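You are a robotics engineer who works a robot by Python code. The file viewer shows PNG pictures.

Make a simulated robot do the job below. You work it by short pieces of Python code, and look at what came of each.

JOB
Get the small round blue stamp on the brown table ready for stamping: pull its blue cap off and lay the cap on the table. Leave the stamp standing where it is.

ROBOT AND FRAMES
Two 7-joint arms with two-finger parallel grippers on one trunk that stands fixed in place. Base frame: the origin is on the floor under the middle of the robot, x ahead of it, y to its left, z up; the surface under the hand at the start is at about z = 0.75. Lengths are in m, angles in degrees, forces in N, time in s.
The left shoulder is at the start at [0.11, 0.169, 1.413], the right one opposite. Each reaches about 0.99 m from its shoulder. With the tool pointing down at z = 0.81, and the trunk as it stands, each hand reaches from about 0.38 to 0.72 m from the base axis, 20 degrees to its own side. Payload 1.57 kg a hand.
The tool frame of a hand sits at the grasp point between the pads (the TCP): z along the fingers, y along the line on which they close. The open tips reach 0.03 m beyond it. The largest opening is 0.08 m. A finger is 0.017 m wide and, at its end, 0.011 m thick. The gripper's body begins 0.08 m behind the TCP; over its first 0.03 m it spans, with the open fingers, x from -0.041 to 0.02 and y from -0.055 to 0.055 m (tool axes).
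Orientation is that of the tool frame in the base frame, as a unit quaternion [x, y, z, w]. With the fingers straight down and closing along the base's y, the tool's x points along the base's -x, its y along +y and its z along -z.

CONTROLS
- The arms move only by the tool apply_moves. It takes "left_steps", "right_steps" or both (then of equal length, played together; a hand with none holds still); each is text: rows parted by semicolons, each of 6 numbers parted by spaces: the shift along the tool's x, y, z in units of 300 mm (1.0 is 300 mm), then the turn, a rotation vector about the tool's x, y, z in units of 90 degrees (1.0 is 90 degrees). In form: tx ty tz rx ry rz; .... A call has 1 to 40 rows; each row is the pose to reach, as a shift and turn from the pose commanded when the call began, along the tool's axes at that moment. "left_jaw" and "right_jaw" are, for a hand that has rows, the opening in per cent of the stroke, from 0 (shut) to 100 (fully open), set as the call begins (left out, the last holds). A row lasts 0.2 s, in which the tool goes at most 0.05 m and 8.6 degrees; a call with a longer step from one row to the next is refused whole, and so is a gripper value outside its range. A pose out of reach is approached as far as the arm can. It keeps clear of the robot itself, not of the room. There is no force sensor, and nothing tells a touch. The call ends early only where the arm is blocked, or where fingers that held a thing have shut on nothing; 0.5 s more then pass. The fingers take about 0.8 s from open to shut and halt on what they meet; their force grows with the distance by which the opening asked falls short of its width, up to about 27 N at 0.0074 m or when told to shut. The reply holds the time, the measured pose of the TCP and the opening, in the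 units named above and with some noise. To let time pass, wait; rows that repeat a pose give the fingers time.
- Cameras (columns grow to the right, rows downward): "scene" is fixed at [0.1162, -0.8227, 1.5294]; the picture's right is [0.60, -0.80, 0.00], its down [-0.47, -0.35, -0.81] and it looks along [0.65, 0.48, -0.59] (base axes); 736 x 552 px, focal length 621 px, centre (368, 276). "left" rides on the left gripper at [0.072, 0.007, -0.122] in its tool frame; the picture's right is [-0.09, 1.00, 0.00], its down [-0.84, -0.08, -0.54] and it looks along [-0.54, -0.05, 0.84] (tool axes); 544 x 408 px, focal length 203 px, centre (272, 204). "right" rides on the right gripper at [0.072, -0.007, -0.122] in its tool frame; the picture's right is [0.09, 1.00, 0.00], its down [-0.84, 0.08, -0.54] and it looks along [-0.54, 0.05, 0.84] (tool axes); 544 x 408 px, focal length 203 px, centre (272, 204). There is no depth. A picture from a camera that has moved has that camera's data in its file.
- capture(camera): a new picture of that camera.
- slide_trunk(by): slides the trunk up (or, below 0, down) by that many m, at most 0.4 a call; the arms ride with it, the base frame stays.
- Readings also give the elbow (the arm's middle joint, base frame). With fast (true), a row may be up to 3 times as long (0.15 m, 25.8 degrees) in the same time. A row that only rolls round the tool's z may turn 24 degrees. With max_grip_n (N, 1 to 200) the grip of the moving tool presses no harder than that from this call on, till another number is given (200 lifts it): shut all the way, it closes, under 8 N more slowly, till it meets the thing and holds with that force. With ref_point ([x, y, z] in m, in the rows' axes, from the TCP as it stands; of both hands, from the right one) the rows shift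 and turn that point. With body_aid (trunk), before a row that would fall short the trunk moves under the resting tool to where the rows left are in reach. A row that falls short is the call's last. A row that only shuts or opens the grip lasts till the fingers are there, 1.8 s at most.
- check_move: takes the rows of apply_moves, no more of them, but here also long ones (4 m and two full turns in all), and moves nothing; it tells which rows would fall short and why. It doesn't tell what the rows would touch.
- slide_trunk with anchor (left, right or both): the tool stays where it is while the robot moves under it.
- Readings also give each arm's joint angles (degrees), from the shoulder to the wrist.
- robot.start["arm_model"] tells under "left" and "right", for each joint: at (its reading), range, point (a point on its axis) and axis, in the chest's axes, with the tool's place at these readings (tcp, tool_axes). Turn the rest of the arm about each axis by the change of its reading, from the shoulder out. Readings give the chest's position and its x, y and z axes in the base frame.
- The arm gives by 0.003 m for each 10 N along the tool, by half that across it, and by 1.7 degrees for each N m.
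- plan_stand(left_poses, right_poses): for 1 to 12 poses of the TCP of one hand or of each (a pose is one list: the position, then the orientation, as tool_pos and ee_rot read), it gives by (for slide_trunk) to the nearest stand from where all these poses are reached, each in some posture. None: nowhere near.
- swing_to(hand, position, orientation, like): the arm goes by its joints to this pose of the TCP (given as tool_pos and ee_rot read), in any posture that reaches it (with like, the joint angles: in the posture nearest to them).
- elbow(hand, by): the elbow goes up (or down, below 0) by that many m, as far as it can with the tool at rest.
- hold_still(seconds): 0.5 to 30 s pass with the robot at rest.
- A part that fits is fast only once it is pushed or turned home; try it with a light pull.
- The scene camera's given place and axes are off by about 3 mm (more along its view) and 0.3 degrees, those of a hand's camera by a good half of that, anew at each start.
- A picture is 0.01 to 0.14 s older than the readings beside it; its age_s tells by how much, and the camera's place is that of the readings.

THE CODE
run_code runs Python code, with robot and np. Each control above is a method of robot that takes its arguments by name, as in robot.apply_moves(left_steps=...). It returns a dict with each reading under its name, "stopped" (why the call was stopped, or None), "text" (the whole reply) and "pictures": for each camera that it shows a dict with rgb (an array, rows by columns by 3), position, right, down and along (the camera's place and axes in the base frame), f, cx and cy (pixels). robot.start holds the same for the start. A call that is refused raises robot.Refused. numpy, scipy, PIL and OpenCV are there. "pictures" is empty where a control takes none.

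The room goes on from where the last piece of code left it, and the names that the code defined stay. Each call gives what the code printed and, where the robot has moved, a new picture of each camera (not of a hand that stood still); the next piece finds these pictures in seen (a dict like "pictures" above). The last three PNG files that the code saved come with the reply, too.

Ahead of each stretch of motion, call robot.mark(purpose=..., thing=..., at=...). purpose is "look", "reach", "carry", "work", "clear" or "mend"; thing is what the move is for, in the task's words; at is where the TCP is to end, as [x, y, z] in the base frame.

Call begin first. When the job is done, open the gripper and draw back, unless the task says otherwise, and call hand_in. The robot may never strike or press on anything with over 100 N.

Request:
begin()

```text
The code runs in /workdir/runs/start0.
t: 0.0
left_tool_pos: [0.6389, 0.3147, 1.1568]
left_ee_rot: [0.0, 1.0, 0.0, -0.001]
left_gripper_width: 0.0801
left_joint angles: [61.3, 37.0, -28.3, 4.7, 19.9, -39.6, 3.5]
left_elbow: [0.4436, 0.3276, 1.3748]
right_tool_pos: [0.6407, -0.3112, 0.9664]
right_ee_rot: [0.001, 1.0, 0.0, -0.002]
right_gripper_width: 0.08
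right_joint angles: [-33.1, 34.5, 33.2, -3.5, -12.3, -27.2, -30.9]
right_elbow: [0.4755, -0.215, 1.2872]
trunk travel left (down, up): [-0.727, 0.163]
chest position: [0.0055, 0.0003, 1.3278]
chest axes: [[1.0, -0.0002, -0.0033], [0.0002, 1.0, -0.0005], [0.0033, 0.0005, 1.0]]
at 0 s; pictures: scene, right, left
```

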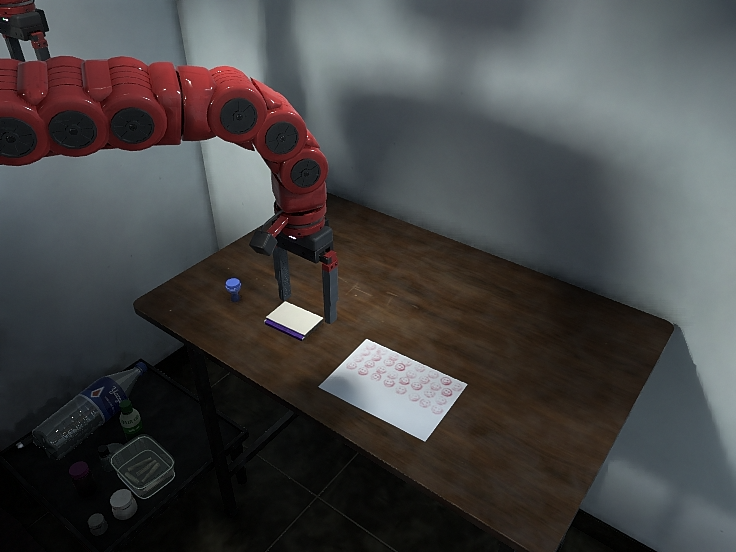

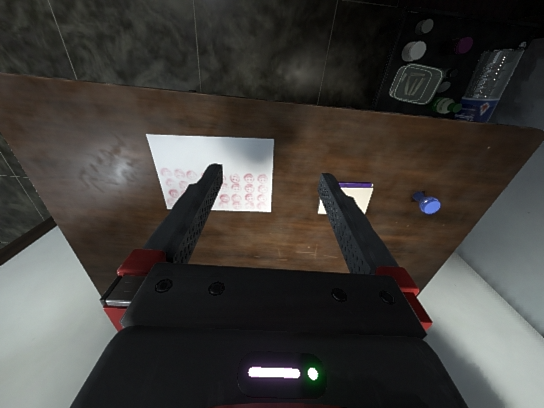

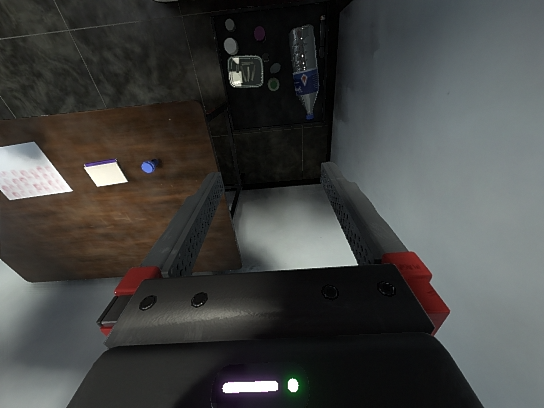

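```python
from PIL import Image
import json
S=robot.start
print([k for k in S])
for k,v in S.items():
    if k not in ('pictures','text'): print(k,v)
P=S['pictures']
for k,p in P.items():
    print(k,{a:b for a,b in p.items() if a!='rgb'})
def crop(p,box,name,s=8,gain=1.0):
    a=np.clip(p['rgb'].astype(float)*gain,0,255).astype(np.uint8)
    im=Image.fromarray(a).crop(box); im=im.resize((im.width*s,im.height*s),Image.BICUBIC); im.save(name)
crop(P['scene'],(203,260,263,320),'a.png',14,1.5)
crop(P['right'],(397,172,457,232),'b.png',14,1.5)
crop(P['left'],(120,136,180,196),'c.png',14,1.5)
```

```text
['stopped', 'text', 't', 'left_tool_pos', 'left_ee_rot', 'left_gripper_width', 'left_joint angles', 'left_elbow', 'right_tool_pos', 'right_ee_rot', 'right_gripper_width', 'right_joint angles', 'right_elbow', 'trunk travel left (down, up)', 'chest position', 'chest axes', 'pictures', 'arm_model']
stopped None
t 0.0
left_tool_pos [0.6389, 0.3147, 1.1568]
left_ee_rot [0.0, 1.0, 0.0, -0.001]
left_gripper_width 0.0801
left_joint angles [61.3, 37.0, -28.3, 4.7, 19.9, -39.6, 3.5]
left_elbow [0.4436, 0.3276, 1.3748]
right_tool_pos [0.6407, -0.3112, 0.9664]
right_ee_rot [0.001, 1.0, 0.0, -0.002]
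right_gripper_width 0.08
right_joint angles [-33.1, 34.5, 33.2, -3.5, -12.3, -27.2, -30.9]
right_elbow [0.4755, -0.215, 1.2872]
trunk travel left (down, up) [-0.727, 0.163]
chest position [0.0055, 0.0003, 1.3278]
chest axes [[1.0, -0.0002, -0.0033], [0.0002, 1.0, -0.0005], [0.0033, 0.0005, 1.0]]
arm_model {'left': {'at': [61.26, 36.96, -28.32, 4.67, 19.91, -39.62, 3.54], 'range': [[-141.0, 141.0], [-24.0, 37.0], [-36.0, 36.0], [-17.0, 37.0], [-164.0, 164.0], [-39.0, 39.0], [-172.0, 172.0]], 'point': [[0.1053, 0.1687, 0.086], [0.149, 0.2476, -0.0608], [0.2215, 0.3232, -0.0219], [0.4394, 0.3255, 0.0495], [0.4896, 0.3224, 0.0776], [0.6306, 0.3138, 0.0496], [0.6309, 0.3138, -0.0104]], 'axis': [[-0.0033, -0.0005, 1.0], [2.6304, -1.4425, 0.008], [-0.3489, -0.6259, 1.8672], [0.4318, -3.7941, -1.1911], [-0.8714, 0.0539, -0.4876], [-0.1844, -2.9943, -0.0015], [-0.0056, -0.0001, 1.0]], 'slides': [False, False, False, False, False, False, False], 'tcp': [0.6318, 0.3138, -0.1654], 'tool_axes': [[-1.0, -0.0002, -0.0056], [-0.0002, 1.0, 0.0001], [0.0056, 0.0001, -1.0]]}, 'right': {'at': [-33.08, 34.47, 33.19, -3.48, -12.34, -27.22, -30.91], 'range': [[-141.0, 141.0], [-24.0, 37.0], [-36.0, 36.0], [-17.0, 37.0], [-164.0, 164.0], [-39.0, 39.0], [-172.0, 172.0]], 'point': [[0.1053, -0.1701, 0.0858], [0.1782, -0.1229, -0.0671], [0.2815, -0.0931, -0.0422], [0.4747, -0.2175, -0.0406], [0.5236, -0.2467, -0.0488], [0.6332, -0.312, -0.1409], [0.6335, -0.3119, -0.2009]], 'axis': [[0.0033, 0.0005, -1.0], [1.6373, -2.5138, 0.0042], [0.3953, 0.2542, -1.944], [-2.1094, -3.2883, -0.8589], [0.8496, -0.5081, -0.1413], [-1.541, -2.574, -0.0098], [0.0049, 0.0009, -1.0]], 'slides': [False, False, False, False, False, False, False], 'tcp': [0.6342, -0.3118, -0.3559], 'tool_axes': [[-1.0, 0.0, -0.0049], [0.0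, 1.0, 0.0009], [0.0049, 0.0009, -1.0]]}}
scene {'position': array([ 0.1162, -0.8227,  1.5294]), 'right': array([ 0.5991, -0.8007,  0.    ]), 'down': array([-0.4713, -0.3527, -0.8084]), 'along': array([ 0.6473,  0.4843, -0.5886]), 'f': 620.7, 'cx': 368.0, 'cy': 276.0, 'age_s': 0.101}
right {'position': array([ 0.5682, -0.3183,  1.0884]), 'right': array([-0.0928,  0.9957,  0.0016]), 'down': array([0.8377, 0.0773, 0.5406]), 'along': array([ 0.5382,  0.0515, -0.8412]), 'f': 202.8, 'cx': 272.0, 'cy': 204.0, 'age_s': 0.091}
left {'position': array([0.5685, 0.3212, 1.2794]), 'right': array([ 9.270e-02,  9.957e-01, -8.000e-04]), 'down': array([ 0.8374, -0.0774,  0.5412]), 'along': array([ 0.5388, -0.0508, -0.8409]), 'f': 202.8, 'cx': 272.0, 'cy': 204.0, 'age_s': 0.115}
at 0 s; pictures: a.png, b.png, c.png
```

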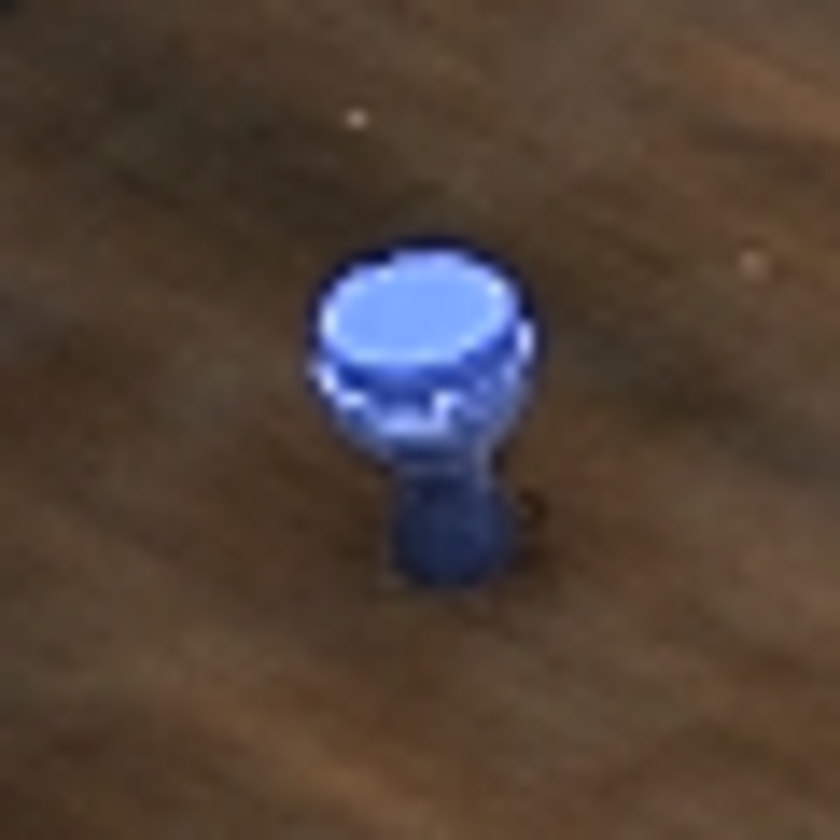

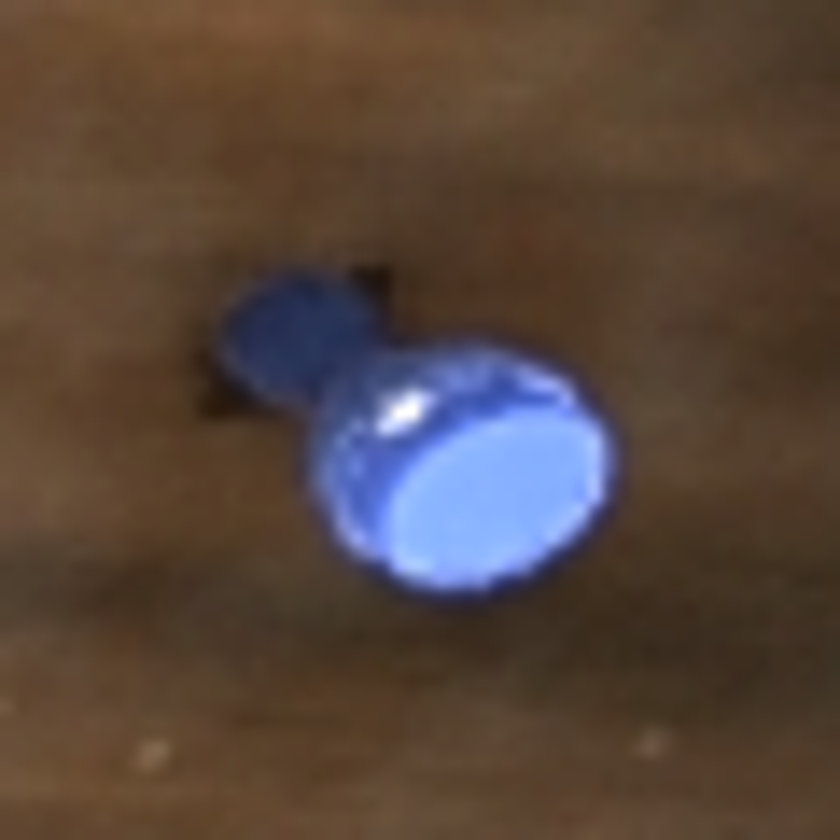

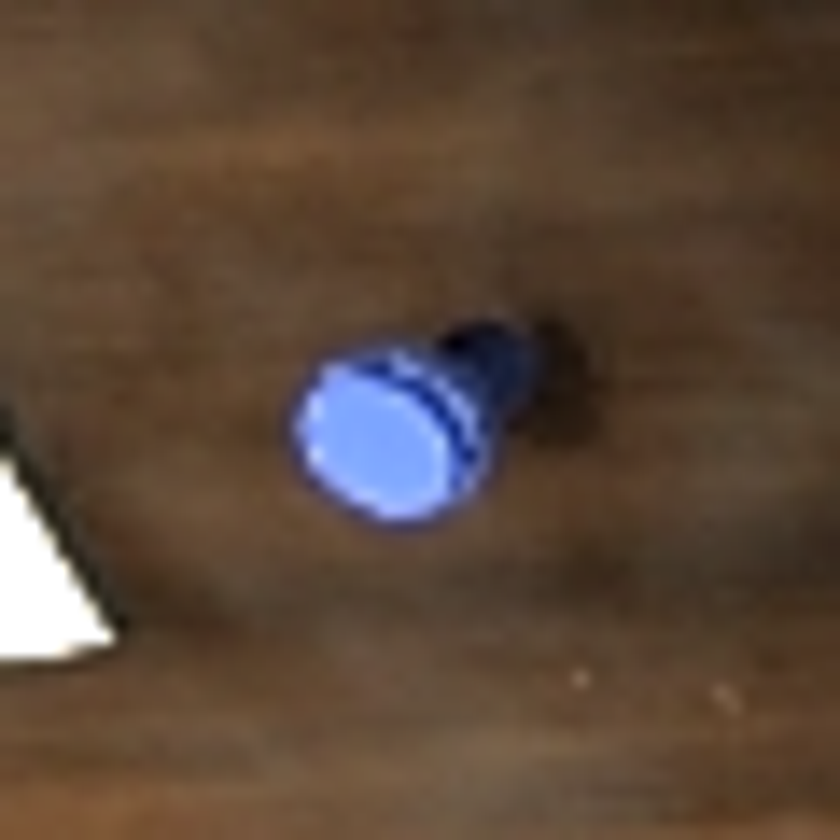

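```python
def ray(p,u,v):
    d=np.array(p['along'])+np.array(p['right'])*(u-p['cx'])/p['f']+np.array(p['down'])*(v-p['cy'])/p['f']
    return np.array(p['position']),d/np.linalg.norm(d)
def tri(obs):
    A=np.zeros((3,3));b=np.zeros(3)
    for p,u,v in obs:
        o,d=ray(p,u,v);M=np.eye(3)-np.outer(d,d);A+=M;b+=M@o
    X=np.linalg.solve(A,b)
    return X,[np.round(np.array(proj(p,X))-[u,v],2) for p,u,v in obs]
def proj(p,X):
    d=np.array(X)-p['position'];z=d@p['along']
    return p['cx']+p['f']*(d@p['right'])/z,p['cy']+p['f']*(d@p['down'])/z
def onz(p,u,v,z):
    o,d=ray(p,u,v);return o+d*(z-o[2])/d[2]
sc,rc,lc=P['scene'],P['right'],P['left']
print('top',tri([(sc,203+418/14,260+310/14),(rc,397+497/14,172+497/14),(lc,120+377/14,136+443/14)]))
print('knob',tri([(sc,203+452/14,260+535/14),(rc,397+298/14,172+340/14),(lc,120+485/14,136+368/14)]))
print('speck1',tri([(sc,203+357/14,260+118/14),(rc,397+652/14,172+743/14),(lc,120+726/14,136+695/14)]))
print('speck2',tri([(sc,203+752/14,260+262/14),(rc,397+152/14,172+753/14),(lc,120+581/14,136+678/14)]))
crop(sc,(120,220,500,460),'a.png',4,1.5)
crop(rc,(130,100,544,300),'b.png',4,1.3)
crop(lc,(0,80,260,300),'c.png',5,1.3)
```

```text
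top (array([ 0.74180754, -0.01753628,  0.79363015]), [array([-1.28,  1.93]), array([0.25, 1.8 ]), array([-0.27,  0.59])])
knob (array([ 0.74236116, -0.01757541,  0.75349553]), [array([-0.92,  1.67]), array([0.38, 1.54]), array([-0.26,  0.35])])
speck1 (array([0.78536625, 0.03159891, 0.78927704]), [array([ 2.47, -1.32]), array([0.4 , 3.73]), array([ 0.23, -4.48])])
speck2 (array([ 0.80459806, -0.01701939,  0.76576099]), [array([-1.09,  1.5 ]), array([0.04, 1.18]), array([-0.16,  0.54])])
at 0 s; pictures: a.png, b.png, c.png
```

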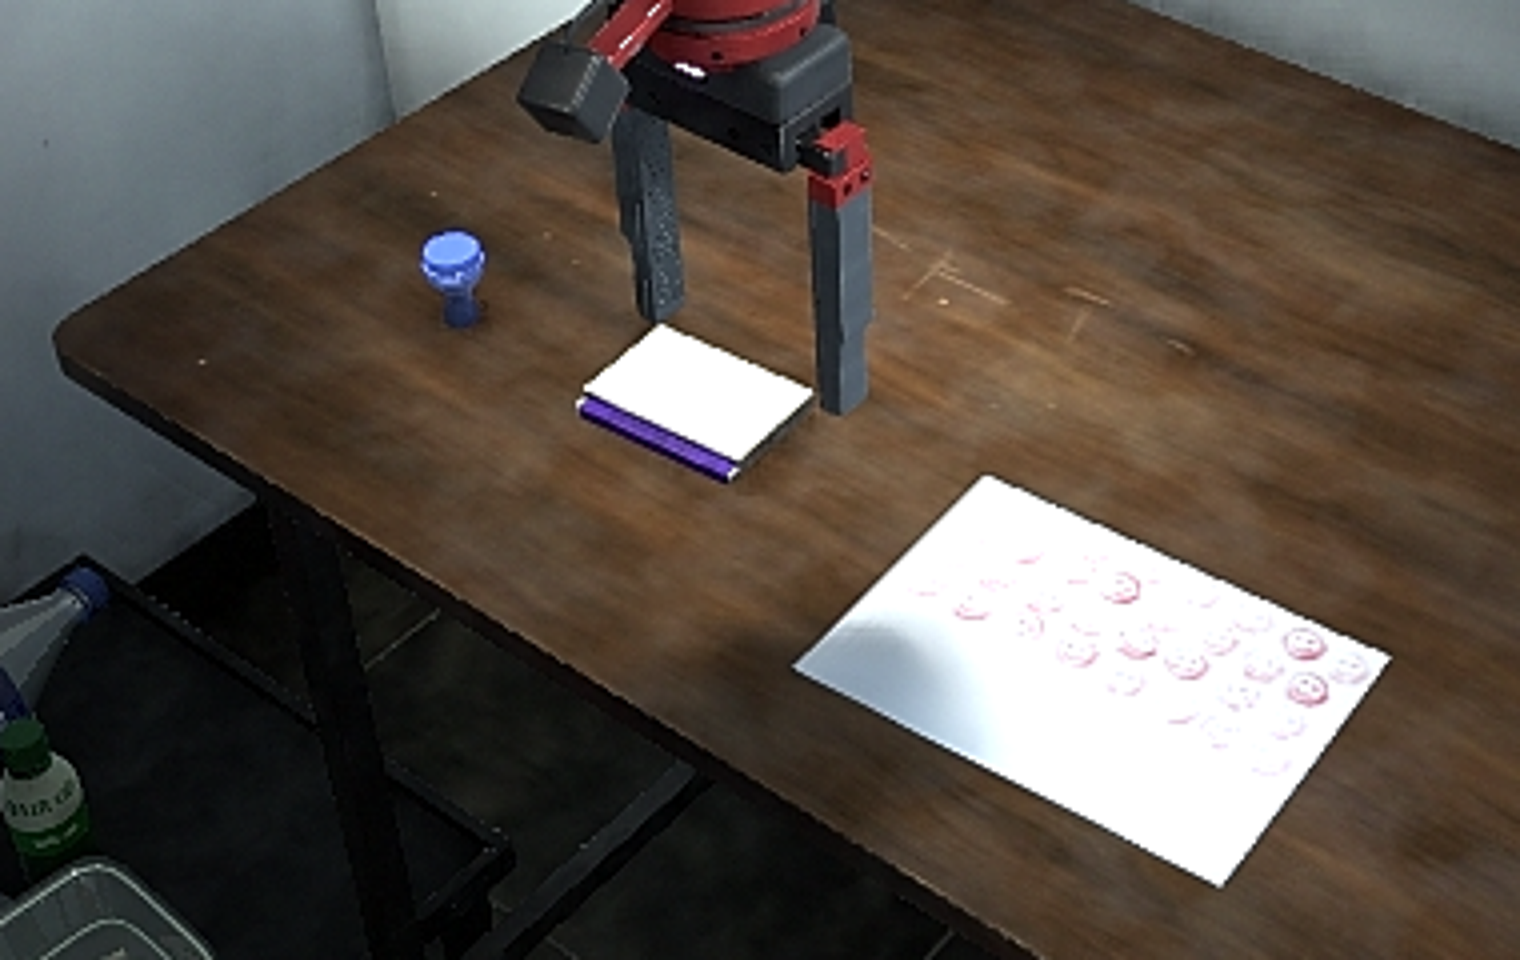

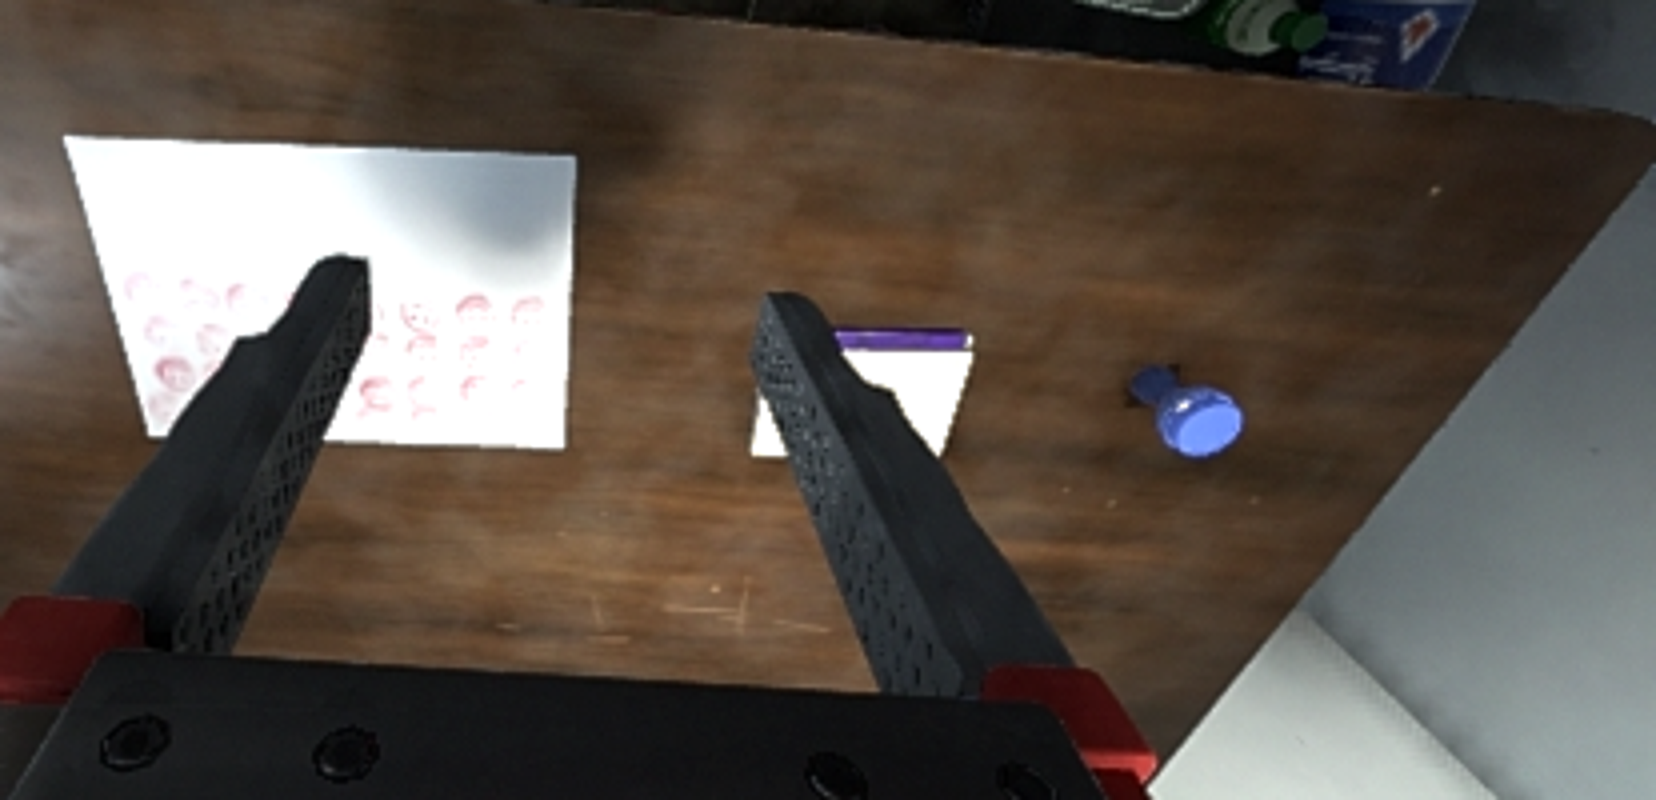

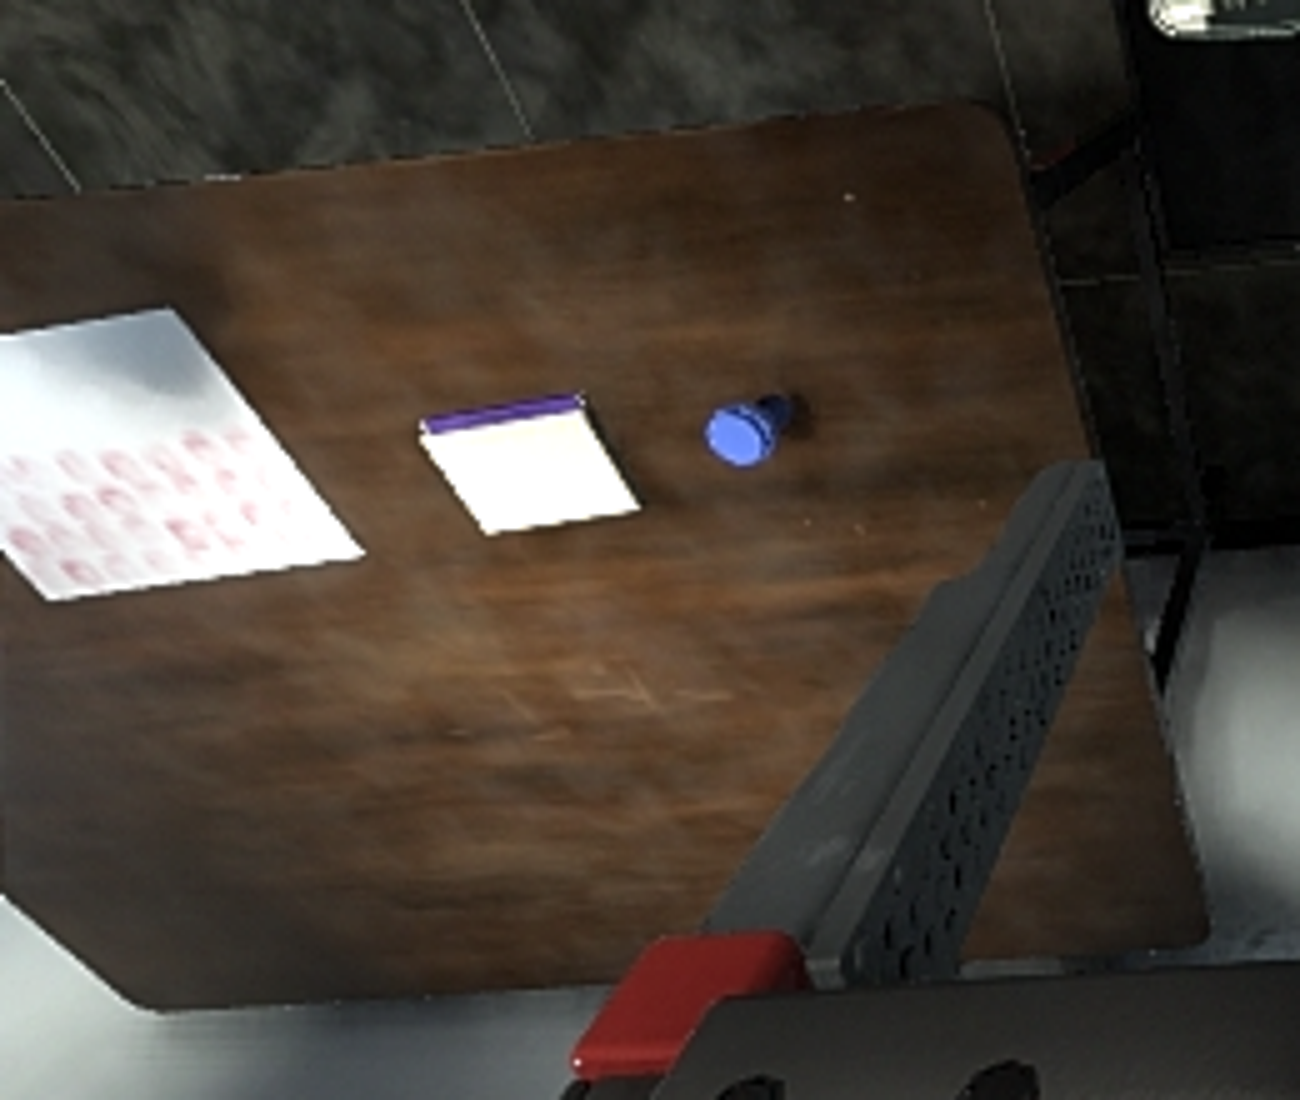

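```python
s_=lambda x,y:(sc,120+x/4,220+y/4)
r_=lambda x,y:(rc,130+x/4,100+y/4)
l_=lambda x,y:(lc,x/5,80+y/5)
F={'paperNL':[s_(793,666),r_(576,156),l_(170,308)],
'paperFL':[s_(987,474),r_(565,449),l_(366,553)],
'paperFR':[s_(1391,658),r_(148,436),l_(50,601)],
'paperNR':[s_(1222,886),r_(64,136)],
'speckN':[s_(202,361),r_(1435,190),l_(849,197)],
'speck1':[s_(433,193),r_(1254,499),l_(982,504)],
'speck2':[s_(547,235),r_(1111,503),l_(858,528)],
'speck3':[s_(576,261),r_(1066,490),l_(807,522)],
'speck4':[s_(943,301),r_(715,589)],
'padFL':[s_(661,324),l_(641,508)],
'padFR':[s_(813,393),r_(752,456),l_(488,535)],
'padNL':[s_(583,388),r_(973,352),l_(581,411)],
}
for k,o in F.items():
    X,r=tri(o);print(k,np.round(X,4),r)
for n,(p,u,v) in {'cornerNL':l_(1000,105),'edgeN':l_(500,143),'edgeL':l_(1090,450),'cornerFL':l_(1210,940),'cornerFR':l_(140,1010)}.items():
    print(n,onz(p,u,v,0.75))
```

```text
paperNL [ 0.6596 -0.3068  0.7518] [array([-1.52,  1.14]), array([-0.52,  1.37]), array([-0.26,  0.32])]
paperFL [ 0.808  -0.2983  0.7493] [array([-1.65,  1.48]), array([-0.67,  1.07]), array([0.02, 0.55])]
paperFR [ 0.8191 -0.5088  0.7503] [array([-0.85,  0.92]), array([-0.73,  1.27]), array([ 0.27, -0.2 ])]
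paperNR [ 0.6722 -0.5157  0.7498] [array([-1.52,  1.28]), array([-0.8 ,  1.77])]
speckN [0.6413 0.0607 0.7489] [array([-1.17,  2.12]), array([1.13, 1.74]), array([-0.38,  0.8 ])]
speck1 [0.8099 0.0771 0.7478] [array([-0.94,  2.01]), array([0.54, 1.95]), array([-0.17,  0.27])]
speck2 [ 8.186e-01 -1.000e-04  7.486e-01] [array([-1.19,  2.  ]), array([0.22, 1.77]), array([-0.19,  0.43])]
speck3 [ 0.8118 -0.0284  0.7487] [array([-1.11,  1.84]), array([0.17, 1.63]), array([-0.19,  0.39])]
speck4 [ 0.9024 -0.2009  0.7473] [array([-0.87,  1.5 ]), array([-0.16,  1.6 ])]
padFL [ 0.7902 -0.1108  0.762 ] [array([-0.95,  1.  ]), array([-0.13,  0.96])]
padFR [ 0.7955 -0.2054  0.7616] [array([-0.78,  0.91]), array([-0.29,  1.32]), array([-0.07, -0.13])]
padNL [ 0.7298 -0.1156  0.7613] [array([-1.18,  1.9 ]), array([0.17, 1.95]), array([-0.39,  0.28])]
cornerNL [0.60674355 0.14797778 0.75      ]
edgeN [ 0.60053734 -0.09410997  0.75      ]
edgeL [0.78091692 0.14900907 0.75      ]
cornerFL [1.19221891 0.14537388 0.75      ]
cornerFR [ 1.19640945 -0.75015595  0.75      ]
at 0 s; pictures: none, as the robot has not moved
```

```python
from scipy.spatial.transform import Rotation as Rot, Slerp
print('wall', onz(lc,333,150,0.0), onz(lc,338,30,0.0))
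def Rside(a,t):
    a,t=np.radians([a,t]);z=np.array([np.cos(a)*np.cos(t),-np.sin(a)*np.cos(t),-np.sin(t)])
    x=np.array([np.cos(a)*np.sin(t),-np.sin(a)*np.sin(t),np.cos(t)])
    return Rot.from_matrix(np.c_[x,np.cross(z,x),z])
def Rdown(yaw):
    return Rot.from_euler('z',yaw,degrees=True)*Rot.from_quat([0,1,0,0])
C=np.array([0.742,-0.0175,0.7495])
for a in (0,30,45,60,75,90):
    RL=Rside(a,25);pl=C+[0,0,0.013]-RL.apply([0,0,0.022])
    for yaw in (0,45,90):
        RR=Rdown(yaw);pr=C+[0,0,0.069]
        r=robot.plan_stand(left_poses=[list(pl)+list(RL.as_quat()),list(pl-RL.apply([0,0,0.08]))+list(RL.as_quat())],right_poses=[list(pr)+list(RR.as_quat()),list(pr+[0,0,0.06])+list(RR.as_quat())])
        print(a,yaw,r if not isinstance(r,dict) else r.get('text'))
```

```text
wall [1.01482303 0.67090805 0.        ] [0.42197882 0.65406131 0.        ]
0 0 by: None
0 45 by: None
0 90 by: None
30 0 by: None
30 45 by: None
30 90 by: None
45 0 by: None
45 45 by: None
45 90 by: None
60 0 by: None
60 45 by: None
60 90 by: None
75 0 by: None
75 45 by: None
75 90 by: None
90 0 by: None
90 45 by: None
90 90 by: None
at 0 s; pictures: scene
```

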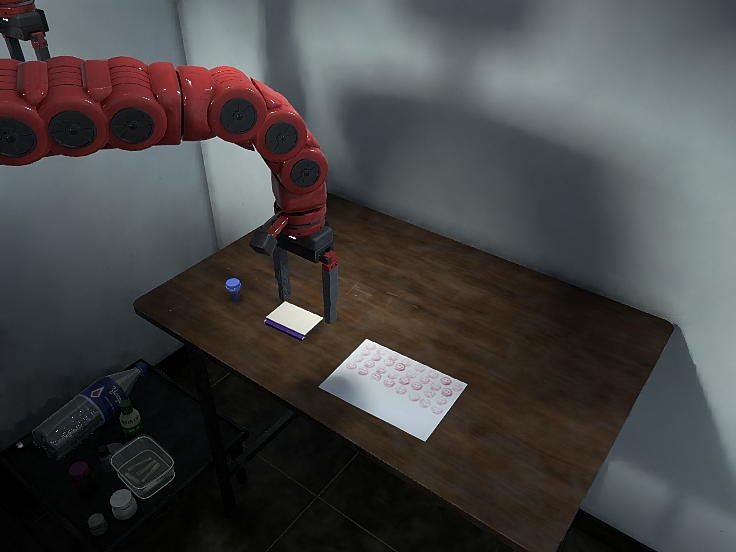

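```python
def pose(p,R): return [float(x) for x in list(p)+list(R.as_quat())]
for a in (0,30,45,60,75,90):
    RL=Rside(a,25);pl=C+[0,0,0.013]-RL.apply([0,0,0.022])
    print('L',a,robot.plan_stand(left_poses=[pose(pl,RL)])['text'])
for yaw in (0,45,90):
    RR=Rdown(yaw);pr=C+[0,0,0.069]
    print('R',yaw,robot.plan_stand(right_poses=[pose(pr,RR)])['text'])
    print('Ldown',-yaw,robot.plan_stand(left_poses=[pose(pr,Rdown(-yaw))])['text'])
```

```text
L 0 by: -0.2
L 30 by: -0.2
L 45 by: -0.2
L 60 by: -0.3
L 75 by: -0.4
L 90 by: None
R 0 by: None
Ldown 0 by: None
R 45 by: None
Ldown -45 by: None
R 90 by: None
Ldown -90 by: None
at 0 s; pictures: scene
```

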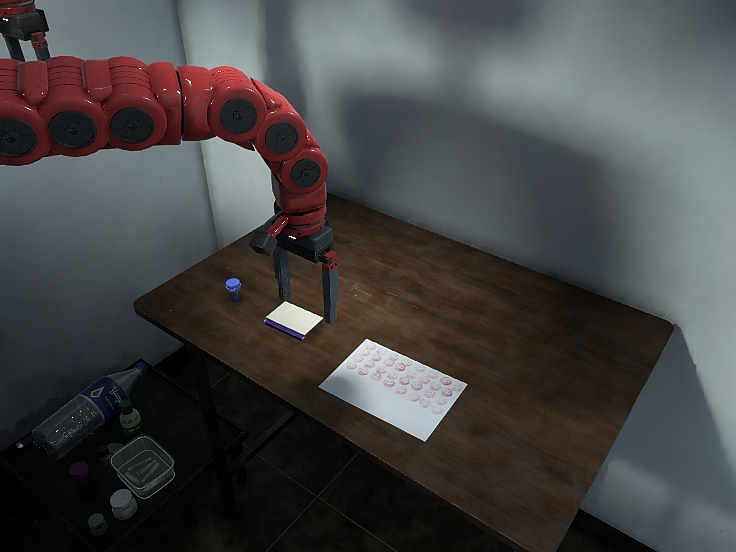

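```python
# right hand: camera under/toward the robot (as now) or camera up
def Rlean(a,t,camup=False):
    R=Rside(a,t)
    return R if camup else R*Rot.from_euler('z',180,degrees=True)
for t in (85,80,75,70,60,45,25,10):
    out=[]
    for a in (-15,-30,-45,-60):
        for cu in (False,True):
            RR=Rlean(a,t,cu);pr=C+[0,0,0.041]-RR.apply([0,0,0.028])
            out.append((a,cu,robot.plan_stand(right_poses=[pose(pr,RR),pose(pr+[0,0,0.04],RR)])['by']))
    print(t,out)
for a in (30,45,60):
    RL=Rlean(a,25,False);pl=C+[0,0,0.013]-RL.apply([0,0,0.022])
    print('L camdown',a,robot.plan_stand(left_poses=[pose(pl,RL)])['text'])
```

```text
85 [(-15, False, None), (-15, True, None), (-30, False, None), (-30, True, None), (-45, False, None), (-45, True, None), (-60, False, None), (-60, True, None)]
80 [(-15, False, -0.3), (-15, True, -0.3), (-30, False, -0.3), (-30, True, -0.3), (-45, False, -0.3), (-45, True, -0.3), (-60, False, -0.2), (-60, True, -0.2)]
75 [(-15, False, -0.2), (-15, True, -0.2), (-30, False, -0.2), (-30, True, -0.2), (-45, False, -0.3), (-45, True, -0.3), (-60, False, -0.3), (-60, True, -0.3)]
70 [(-15, False, -0.2), (-15, True, -0.2), (-30, False, -0.2), (-30, True, -0.2), (-45, False, -0.2), (-45, True, -0.2), (-60, False, -0.3), (-60, True, -0.3)]
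60 [(-15, False, -0.1), (-15, True, -0.1), (-30, False, -0.1), (-30, True, -0.1), (-45, False, -0.2), (-45, True, -0.2), (-60, False, -0.2), (-60, True, -0.2)]
45 [(-15, False, -0.1), (-15, True, -0.1), (-30, False, -0.1), (-30, True, -0.1), (-45, False, -0.1), (-45, True, -0.1), (-60, False, -0.2), (-60, True, -0.2)]
25 [(-15, False, -0.1), (-15, True, -0.1), (-30, False, -0.1), (-30, True, -0.1), (-45, False, -0.2), (-45, True, -0.2), (-60, False, -0.2), (-60, True, -0.2)]
10 [(-15, False, -0.2), (-15, True, -0.2), (-30, False, -0.2), (-30, True, -0.2), (-45, False, -0.2), (-45, True, -0.2), (-60, False, -0.3), (-60, True, -0.3)]
L camdown 30 by: -0.2
L camdown 45 by: -0.2
L camdown 60 by: -0.3
at 0 s; pictures: scene
```

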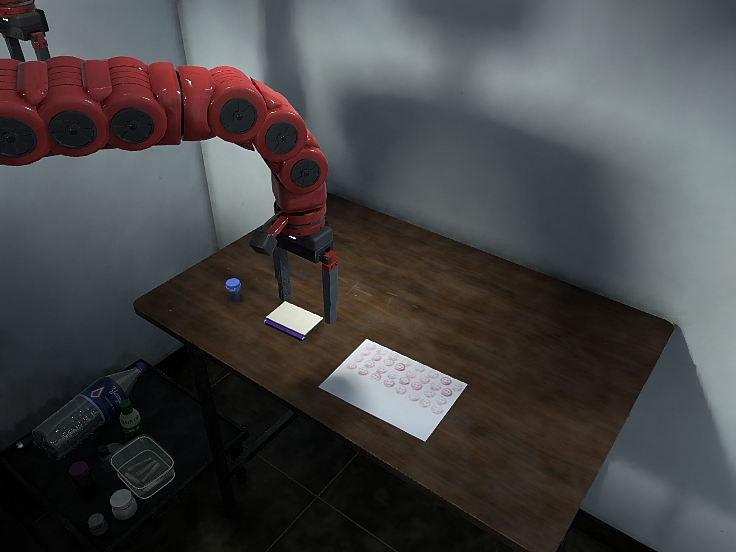

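```python
from scipy.optimize import least_squares
AM=S['arm_model']
def fk(side,q,chest):
    m=AM[side];R=np.eye(3);t=np.zeros(3);pts=[]
    for i in range(7):
        p=np.array(m['point'][i]);ax=np.array(m['axis'][i])
        pts.append(R@p+t)
        Ri=Rot.from_rotvec(ax*np.radians(q[i]-m['at'][i])).as_matrix()
        t=t+R@(p-Ri@p);R=R@Ri
    A=np.array(S['chest axes']).T
    return A@(R@np.array(m['tcp'])+t)+chest,Rot.from_matrix(A@R@np.array(m['tool_axes']).T),[A@p+chest for p in pts]
ch0=np.array(S['chest position'])
for s in ('left','right'): print(fk(s,S[s+'_joint angles'],ch0)[0])
def ik(side,p,R,chest,q0):
    rg=np.array(AM[side]['range']);mid=rg.mean(1);h=(rg[:,1]-rg[:,0])/2
    def f(q):
        a,b,_=fk(side,q,chest);return np.r_[(a-p)*100,(b*R.inv()).as_rotvec()*20,0.05*((q-mid)/h)**3]
    r=least_squares(f,np.clip(q0,rg[:,0]+.1,rg[:,1]-.1),bounds=(rg[:,0],rg[:,1]))
    return np.round(r.x,0),round(np.linalg.norm(r.fun[:6]),3),np.round(fk(side,r.x,chest)[2][3],2)
for by in (-0.2,-0.25,-0.3,-0.35):
    ch=ch0+[0,0,by]
    for a in (35,45,60,70):
        RL=Rside(a,22);pl=C+[0,0,0.013]-RL.apply([0,0,0.022])
        print(by,'L',a,ik('left',pl,RL,ch,np.array(S['left_joint angles'])+[0,0,0,0,0,0,100]))
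    for a in (-15,-30,-60):
        RR=Rlean(a,76);pr=C+[0,0,0.041]-RR.apply([0,0,0.028])
        print(by,'R',a,ik('right',pr,RR,ch,np.array(S['right_joint angles'])))
crop(sc,(260,230,350,335),'a.png',10,2)
crop(rc,(170,150,380,250),'b.png',7,2)
crop(lc,(170,150,380,250),'c.png',7,2)
```

```text
[0.63750752 0.31466613 1.16123721]
[ 0.63876759 -0.31113422  0.97011897]
-0.2 L 35 (array([ 55.,  11., -28.,  -2.,  75.,  -5.,  45.]), np.float64(0.0), array([0.43, 0.24, 0.89]))
-0.2 L 45 (array([ 49.,  17., -25.,  -3.,  74.,  -9.,  55.]), np.float64(0.0), array([0.46, 0.27, 0.92]))
-0.2 L 60 (array([ 37.,  20., -16.,  -1.,  65., -18.,  70.]), np.float64(0.0), array([0.49, 0.27, 0.94]))
-0.2 L 70 (array([ 21.,  21.,  -5.,   2.,  67., -25.,  74.]), np.float64(0.0), array([0.51, 0.25, 0.94]))
-0.2 R -15 (array([-55.,  31.,  28.,   3.,   2., -30., -16.]), np.float64(0.0), array([ 0.48, -0.03,  1.05]))
-0.2 R -30 (array([-52.,  31.,  27.,   3.,   4., -30., -32.]), np.float64(0.0), array([ 0.48, -0.05,  1.06]))
-0.2 R -60 (array([-40.,  32.,  21.,   1.,   8., -31., -61.]), np.float64(0.0), array([ 0.51, -0.08,  1.07]))
-0.25 L 35 (array([ 58.,  14., -32.,  -3.,  74.,  -3.,  53.]), np.float64(0.0), array([0.44, 0.25, 0.88]))
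-0.25 L 45 (array([ 52.,  19., -29.,  -5.,  77.,  -8.,  58.]), np.float64(0.0), array([0.47, 0.27, 0.92]))
-0.25 L 60 (array([ 42.,  23., -21.,  -3.,  68., -17.,  71.]), np.float64(0.0), array([0.5 , 0.28, 0.94]))
-0.25 L 70 (array([ 33.,  23., -14.,   0.,  62., -23.,  79.]), np.float64(0.0), array([0.51, 0.27, 0.93]))
-0.25 R -15 (array([-55.,  32.,  28.,   5.,  -1., -34., -16.]), np.float64(0.0), array([ 0.48, -0.03,  1.01]))
-0.25 R -30 (array([-53.,  32.,  27.,   5.,   2., -34., -32.]), np.float64(0.0), array([ 0.48, -0.04,  1.02]))
-0.25 R -60 (array([-42.,  33.,  22.,   2.,   5., -33., -61.]), np.float64(0.0), array([ 0.5 , -0.07,  1.04]))
-0.3 L 35 (array([ 58.,  19., -36.,  -5.,  76.,  -3.,  67.]), np.float64(0.0), array([0.45, 0.26, 0.89]))
-0.3 L 45 (array([ 55.,  23., -32.,  -6.,  80.,  -8.,  66.]), np.float64(0.0), array([0.47, 0.27, 0.92]))
-0.3 L 60 (array([ 45.,  26., -24.,  -4.,  71., -16.,  75.]), np.float64(0.0), array([0.5 , 0.28, 0.93]))
-0.3 L 70 (array([ 38.,  25., -18.,  -0.,  62., -23.,  85.]), np.float64(0.0), array([0.51, 0.28, 0.92]))
-0.3 R -15 (array([-54.,  34.,  26.,   6.,  -6., -36., -16.]), np.float64(0.0), array([ 0.48, -0.03,  0.99]))
-0.3 R -30 (array([-51.,  34.,  26.,   6.,  -2., -36., -31.]), np.float64(0.0), array([ 0.48, -0.04,  0.99]))
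-0.3 R -60 (array([-41.,  35.,  20.,   3.,   2., -36., -59.]), np.float64(0.0), array([ 0.5 , -0.07,  1.01]))
-0.35 L 35 (array([ 55.,  28., -36.,  -5.,  79.,  -5.,  88.]), np.float64(1.299), array([0.47, 0.25, 0.92]))
-0.35 L 45 (array([ 56.,  28., -35.,  -6.,  84.,  -9.,  77.]), np.float64(0.0), array([0.47, 0.27, 0.92]))
-0.35 L 60 (array([ 48.,  29., -26.,  -4.,  74., -17.,  82.]), np.float64(0.0), array([0.49, 0.28, 0.93]))
-0.35 L 70 (array([ 42.,  27., -21.,   0.,  63., -23.,  92.]), np.float64(0.0), array([0.51, 0.28, 0.9 ]))
-0.35 R -15 (array([-50.,  36.,  23.,   6., -10., -38., -16.]), np.float64(0.0), array([ 0.48, -0.03,  0.97]))
-0.35 R -30 (array([-47.,  36.,  22.,   6.,  -6., -38., -30.]), np.float64(0.0), array([ 0.49, -0.04,  0.97]))
-0.35 R -60 (array([-35.,  37.,  16.,   3.,   1., -37., -56.]), np.float64(0.0), array([ 0.51, -0.08,  0.99]))
at 0 s; pictures: a.png, b.png, c.png
```

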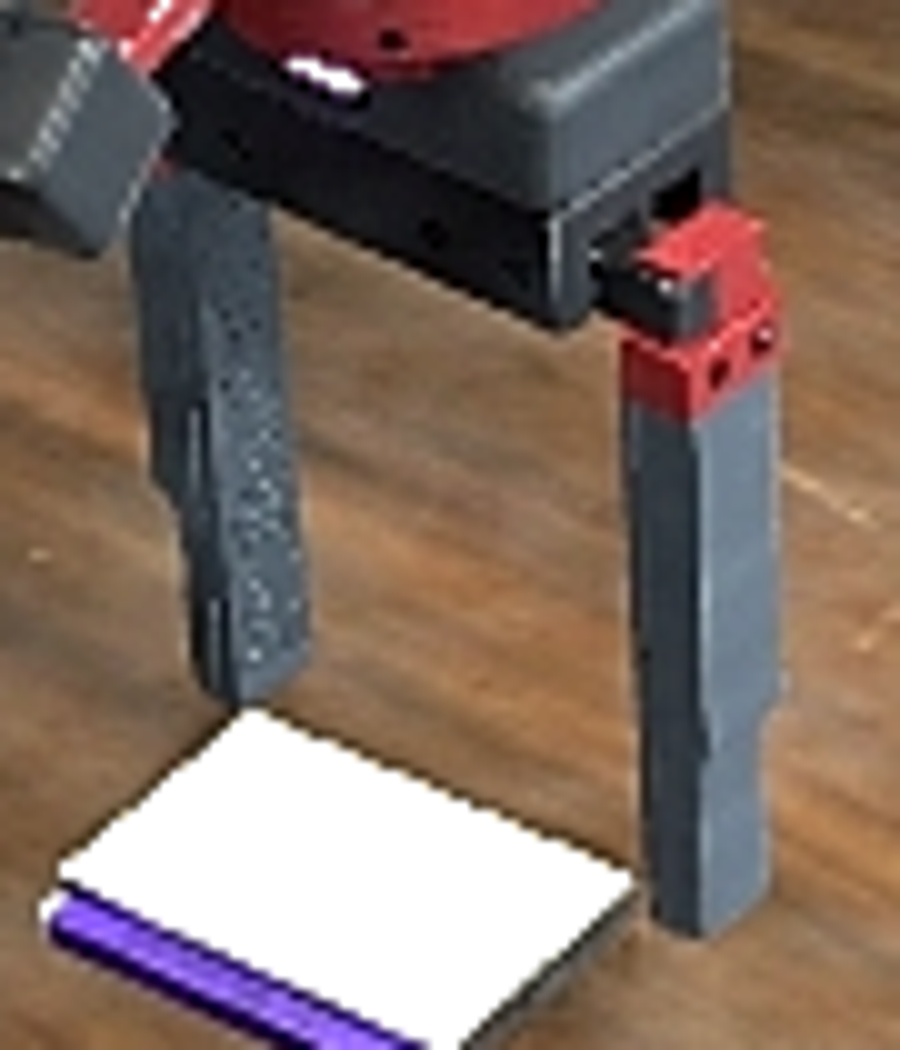

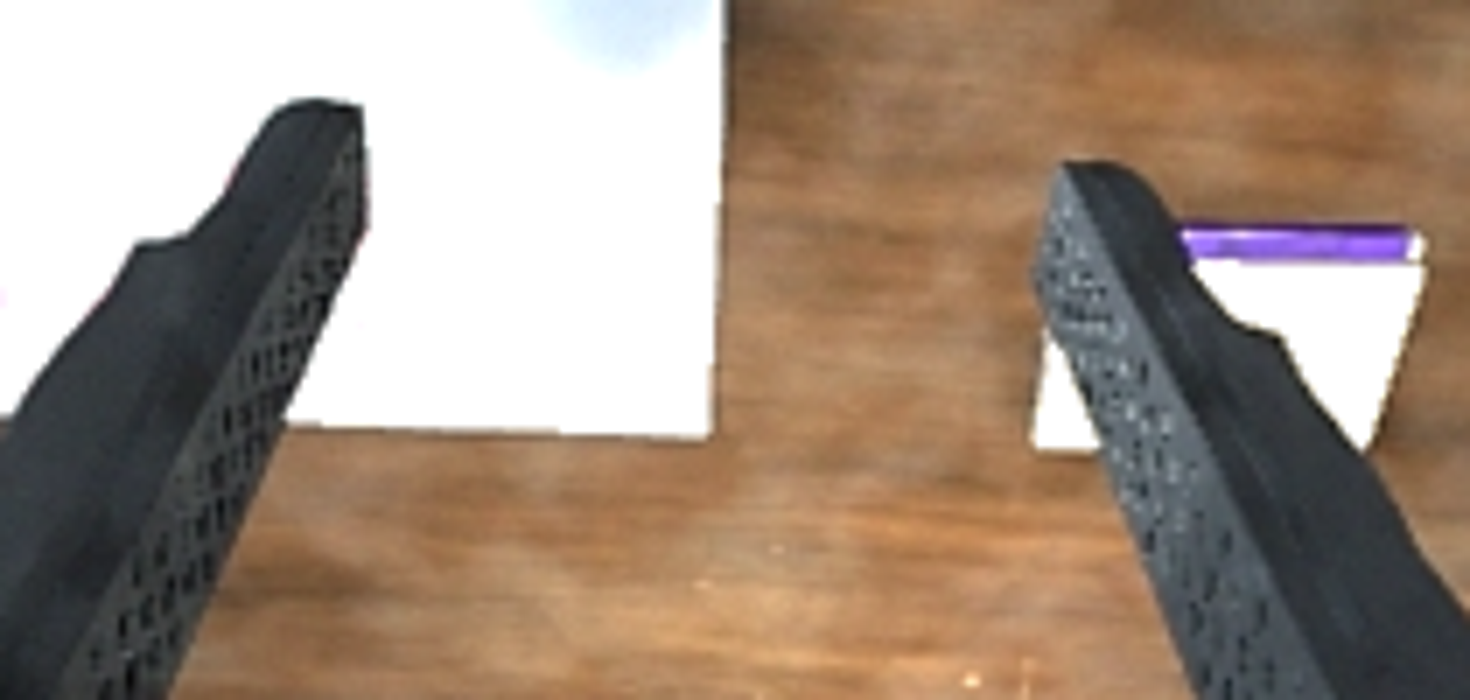

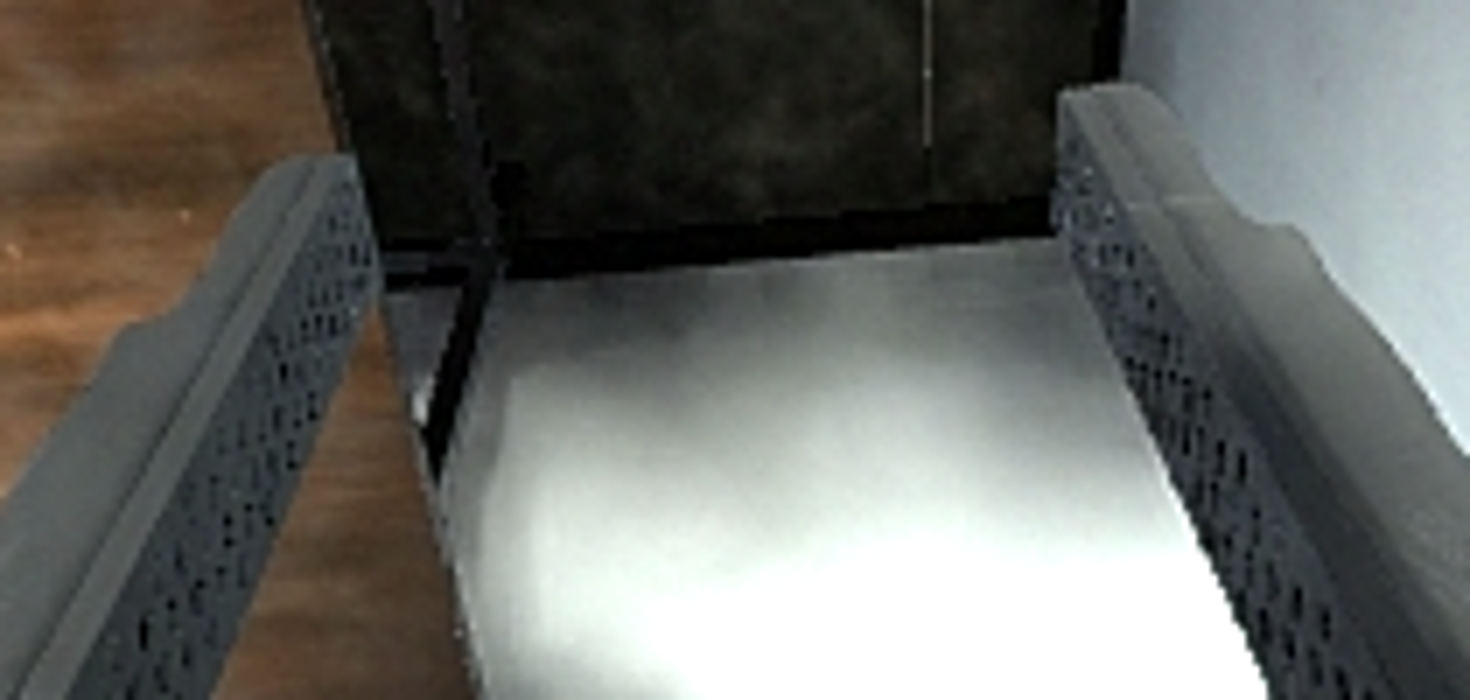

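```python
def margin(side,p,R,ch,q0):
    sh=ch+np.array([0.105,0.169 if side=='left' else -0.169,-0.06]);w=p-R.apply([0,0,0.215]);d=(w-sh)/np.linalg.norm(w-sh)
    q=q0
    for m in np.arange(0,0.1,0.005):
        q,e,_=ik(side,p+d*m,R,ch,q)
        if e>0.05:return round(m,3)
    return 0.1
for by in (-0.15,-0.18,-0.2,-0.22,-0.25):
    ch=ch0+[0,0,by-0.004];o=[]
    for a in (35,45):
        RL=Rside(a,22);pl=C+[0,0,0.013]-RL.apply([0,0,0.022]);o.append(margin('left',pl,RL,ch,np.array([49,17,-25,-3,74,-9,55.])))
    for a,t in ((-15,78),(-15,75),(-25,75),(-20,72)):
        RR=Rlean(a,t);pr=C+[0,0,0.041]-RR.apply([0,0,0.028]);o.append(margin('right',pr,RR,ch,np.array([-55,31,28,3,2,-30,-16.])))
    print(by,o,ik('right',np.array(S['right_tool_pos']),Rdown(0),ch,np.array(S['right_joint angles'])))
def tool(r,s): return np.array(r[s+'_tool_pos']),Rot.from_quat(r[s+'_ee_rot'])
for s,p in (('right',rc),('left',lc)):
    t,R=tool(S,s)
    print(s,'cam in tool',R.inv().apply(p['position']-t))
    for y in (-0.04,0.04):
        for x in (0.0085,-0.0085):
            u,v=proj(p,t+R.apply([x,y,0.03]));print(x,y,round((u-170)*7),round((v-150)*7))
t,R=tool(S,'right')
for y in (-0.051,-0.04,0.04,0.051):
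    for x in (0.0085,-0.0085):
        u,v=proj(sc,t+R.apply([x,y,0.03]));print('scene',x,y,round((u-260)*10),round((v-230)*10))
```

```text
-0.15 [np.float64(0.075), np.float64(0.055), np.float64(0.035), np.float64(0.045), np.float64(0.045), np.float64(0.055)] (array([-40.,  37.,  34.,   5., -22., -39., -38.]), np.float64(0.189), array([ 0.48, -0.18,  1.15]))
-0.18 [np.float64(0.09), np.float64(0.07), np.float64(0.035), np.float64(0.05), np.float64(0.045), np.float64(0.06)] (array([-41.,  37.,  33.,   6., -24., -39., -38.]), np.float64(2.347), array([ 0.48, -0.17,  1.13]))
-0.2 [0.1, np.float64(0.08), np.float64(0.04), np.float64(0.05), np.float64(0.05), np.float64(0.06)] (array([-41.,  37.,  33.,   7., -26., -39., -38.]), np.float64(3.726), array([ 0.48, -0.17,  1.11]))
-0.22 [0.1, np.float64(0.09), np.float64(0.04), np.float64(0.05), np.float64(0.05), np.float64(0.065)] (array([-43.,  37.,  33.,   7., -29., -39., -39.]), np.float64(5.051), array([ 0.48, -0.16,  1.09]))
-0.25 [0.1, 0.1, np.float64(0.04), np.float64(0.05), np.float64(0.05), np.float64(0.065)] (array([-44.,  37.,  33.,   9., -32., -39., -40.]), np.float64(6.932), array([ 0.48, -0.14,  1.06]))
right cam in tool [ 0.07297307 -0.00724547 -0.12170905]
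0.0085 -0.04 370 102
-0.0085 -0.04 375 235
0.0085 0.04 1065 163
-0.0085 0.04 1033 290
left cam in tool [ 0.07064506  0.0065     -0.12245895]
0.0085 -0.04 364 143
-0.0085 -0.04 395 272
0.0085 0.04 1062 82
-0.0085 0.04 1056 217
scene 0.0085 -0.051 671 966
scene -0.0085 -0.051 745 906
scene 0.0085 -0.04 613 936
scene -0.0085 -0.04 688 877
scene 0.0085 0.04 214 732
scene -0.0085 0.04 290 678
scene 0.0085 0.051 162 705
scene -0.0085 0.051 238 652
at 0 s; pictures: none, as the robot has not moved
```

```python
def rows_from(p0,R0,poses):
    out=[]
    for p,R in poses:
        d=R0.inv().apply(np.array(p)-p0)/0.3;r=np.degrees((R0.inv()*R).as_rotvec())/90
        out.append(' '.join('%.5f'%x for x in np.r_[d,r]))
    return '; '.join(out)
RL=Rside(45,22);pl=C+[0,0,0.013]-RL.apply([0,0,0.022])
RR=Rlean(-20,76);pr=C+[0,0,0.041]-RR.apply([0,0,0.028])
L0=tool(S,'left');R0=tool(S,'right')
for dz in (0.13,0.16,0.2):
    Z=np.array([0,0,dz])
    print(dz,'L',robot.check_move(left_steps=rows_from(*L0,[(pl-RL.apply([0,0,0.05])+Z,RL),(pl+Z,RL)]))['text'])
    print(dz,'R',robot.check_move(right_steps=rows_from(*R0,[(R0[0]+[0,0,min(dz,0.16)],R0[1]),(pr+[0,0,0.05]+Z,RR),(pr+Z,RR),(pr+[0,0,0.03]+Z,RR),(pr+[-0.06,-0.055,-0.038]+Z,RR)]))['text'])
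r=robot.capture(camera='left');print(r['text'],list(r))
```

```text
0.13 L left hand would fall short: row 1 (row 1: joint 3, 4 at its end (1 is at the shoulder); short by 0.036 m and 14.0 degrees; another posture of the arm reaches the last pose; with body_aid the robot looks for a place from which the rows are in reach)
0.13 R every row is in reach
0.16 L left hand would fall short: row 1 (row 1: joint 2, 3 at its end (1 is at the shoulder); short by 0.097 m and 40.0 degrees; another posture of the arm reaches the last pose; with body_aid the robot looks for a place from which the rows are in reach)
0.16 R right hand would fall short: row 5 (row 5: joint 2, 3 at its end (1 is at the shoulder); short by 0.024 m and 0.0 degrees; another posture of the arm reaches the last pose; with body_aid the robot looks for a place from which the rows are in reach)
0.2 L every row is in reach
0.2 R every row is in reach
taken ['stopped', 'text', 'taken', 'pictures']
at 0 s; pictures: scene
```

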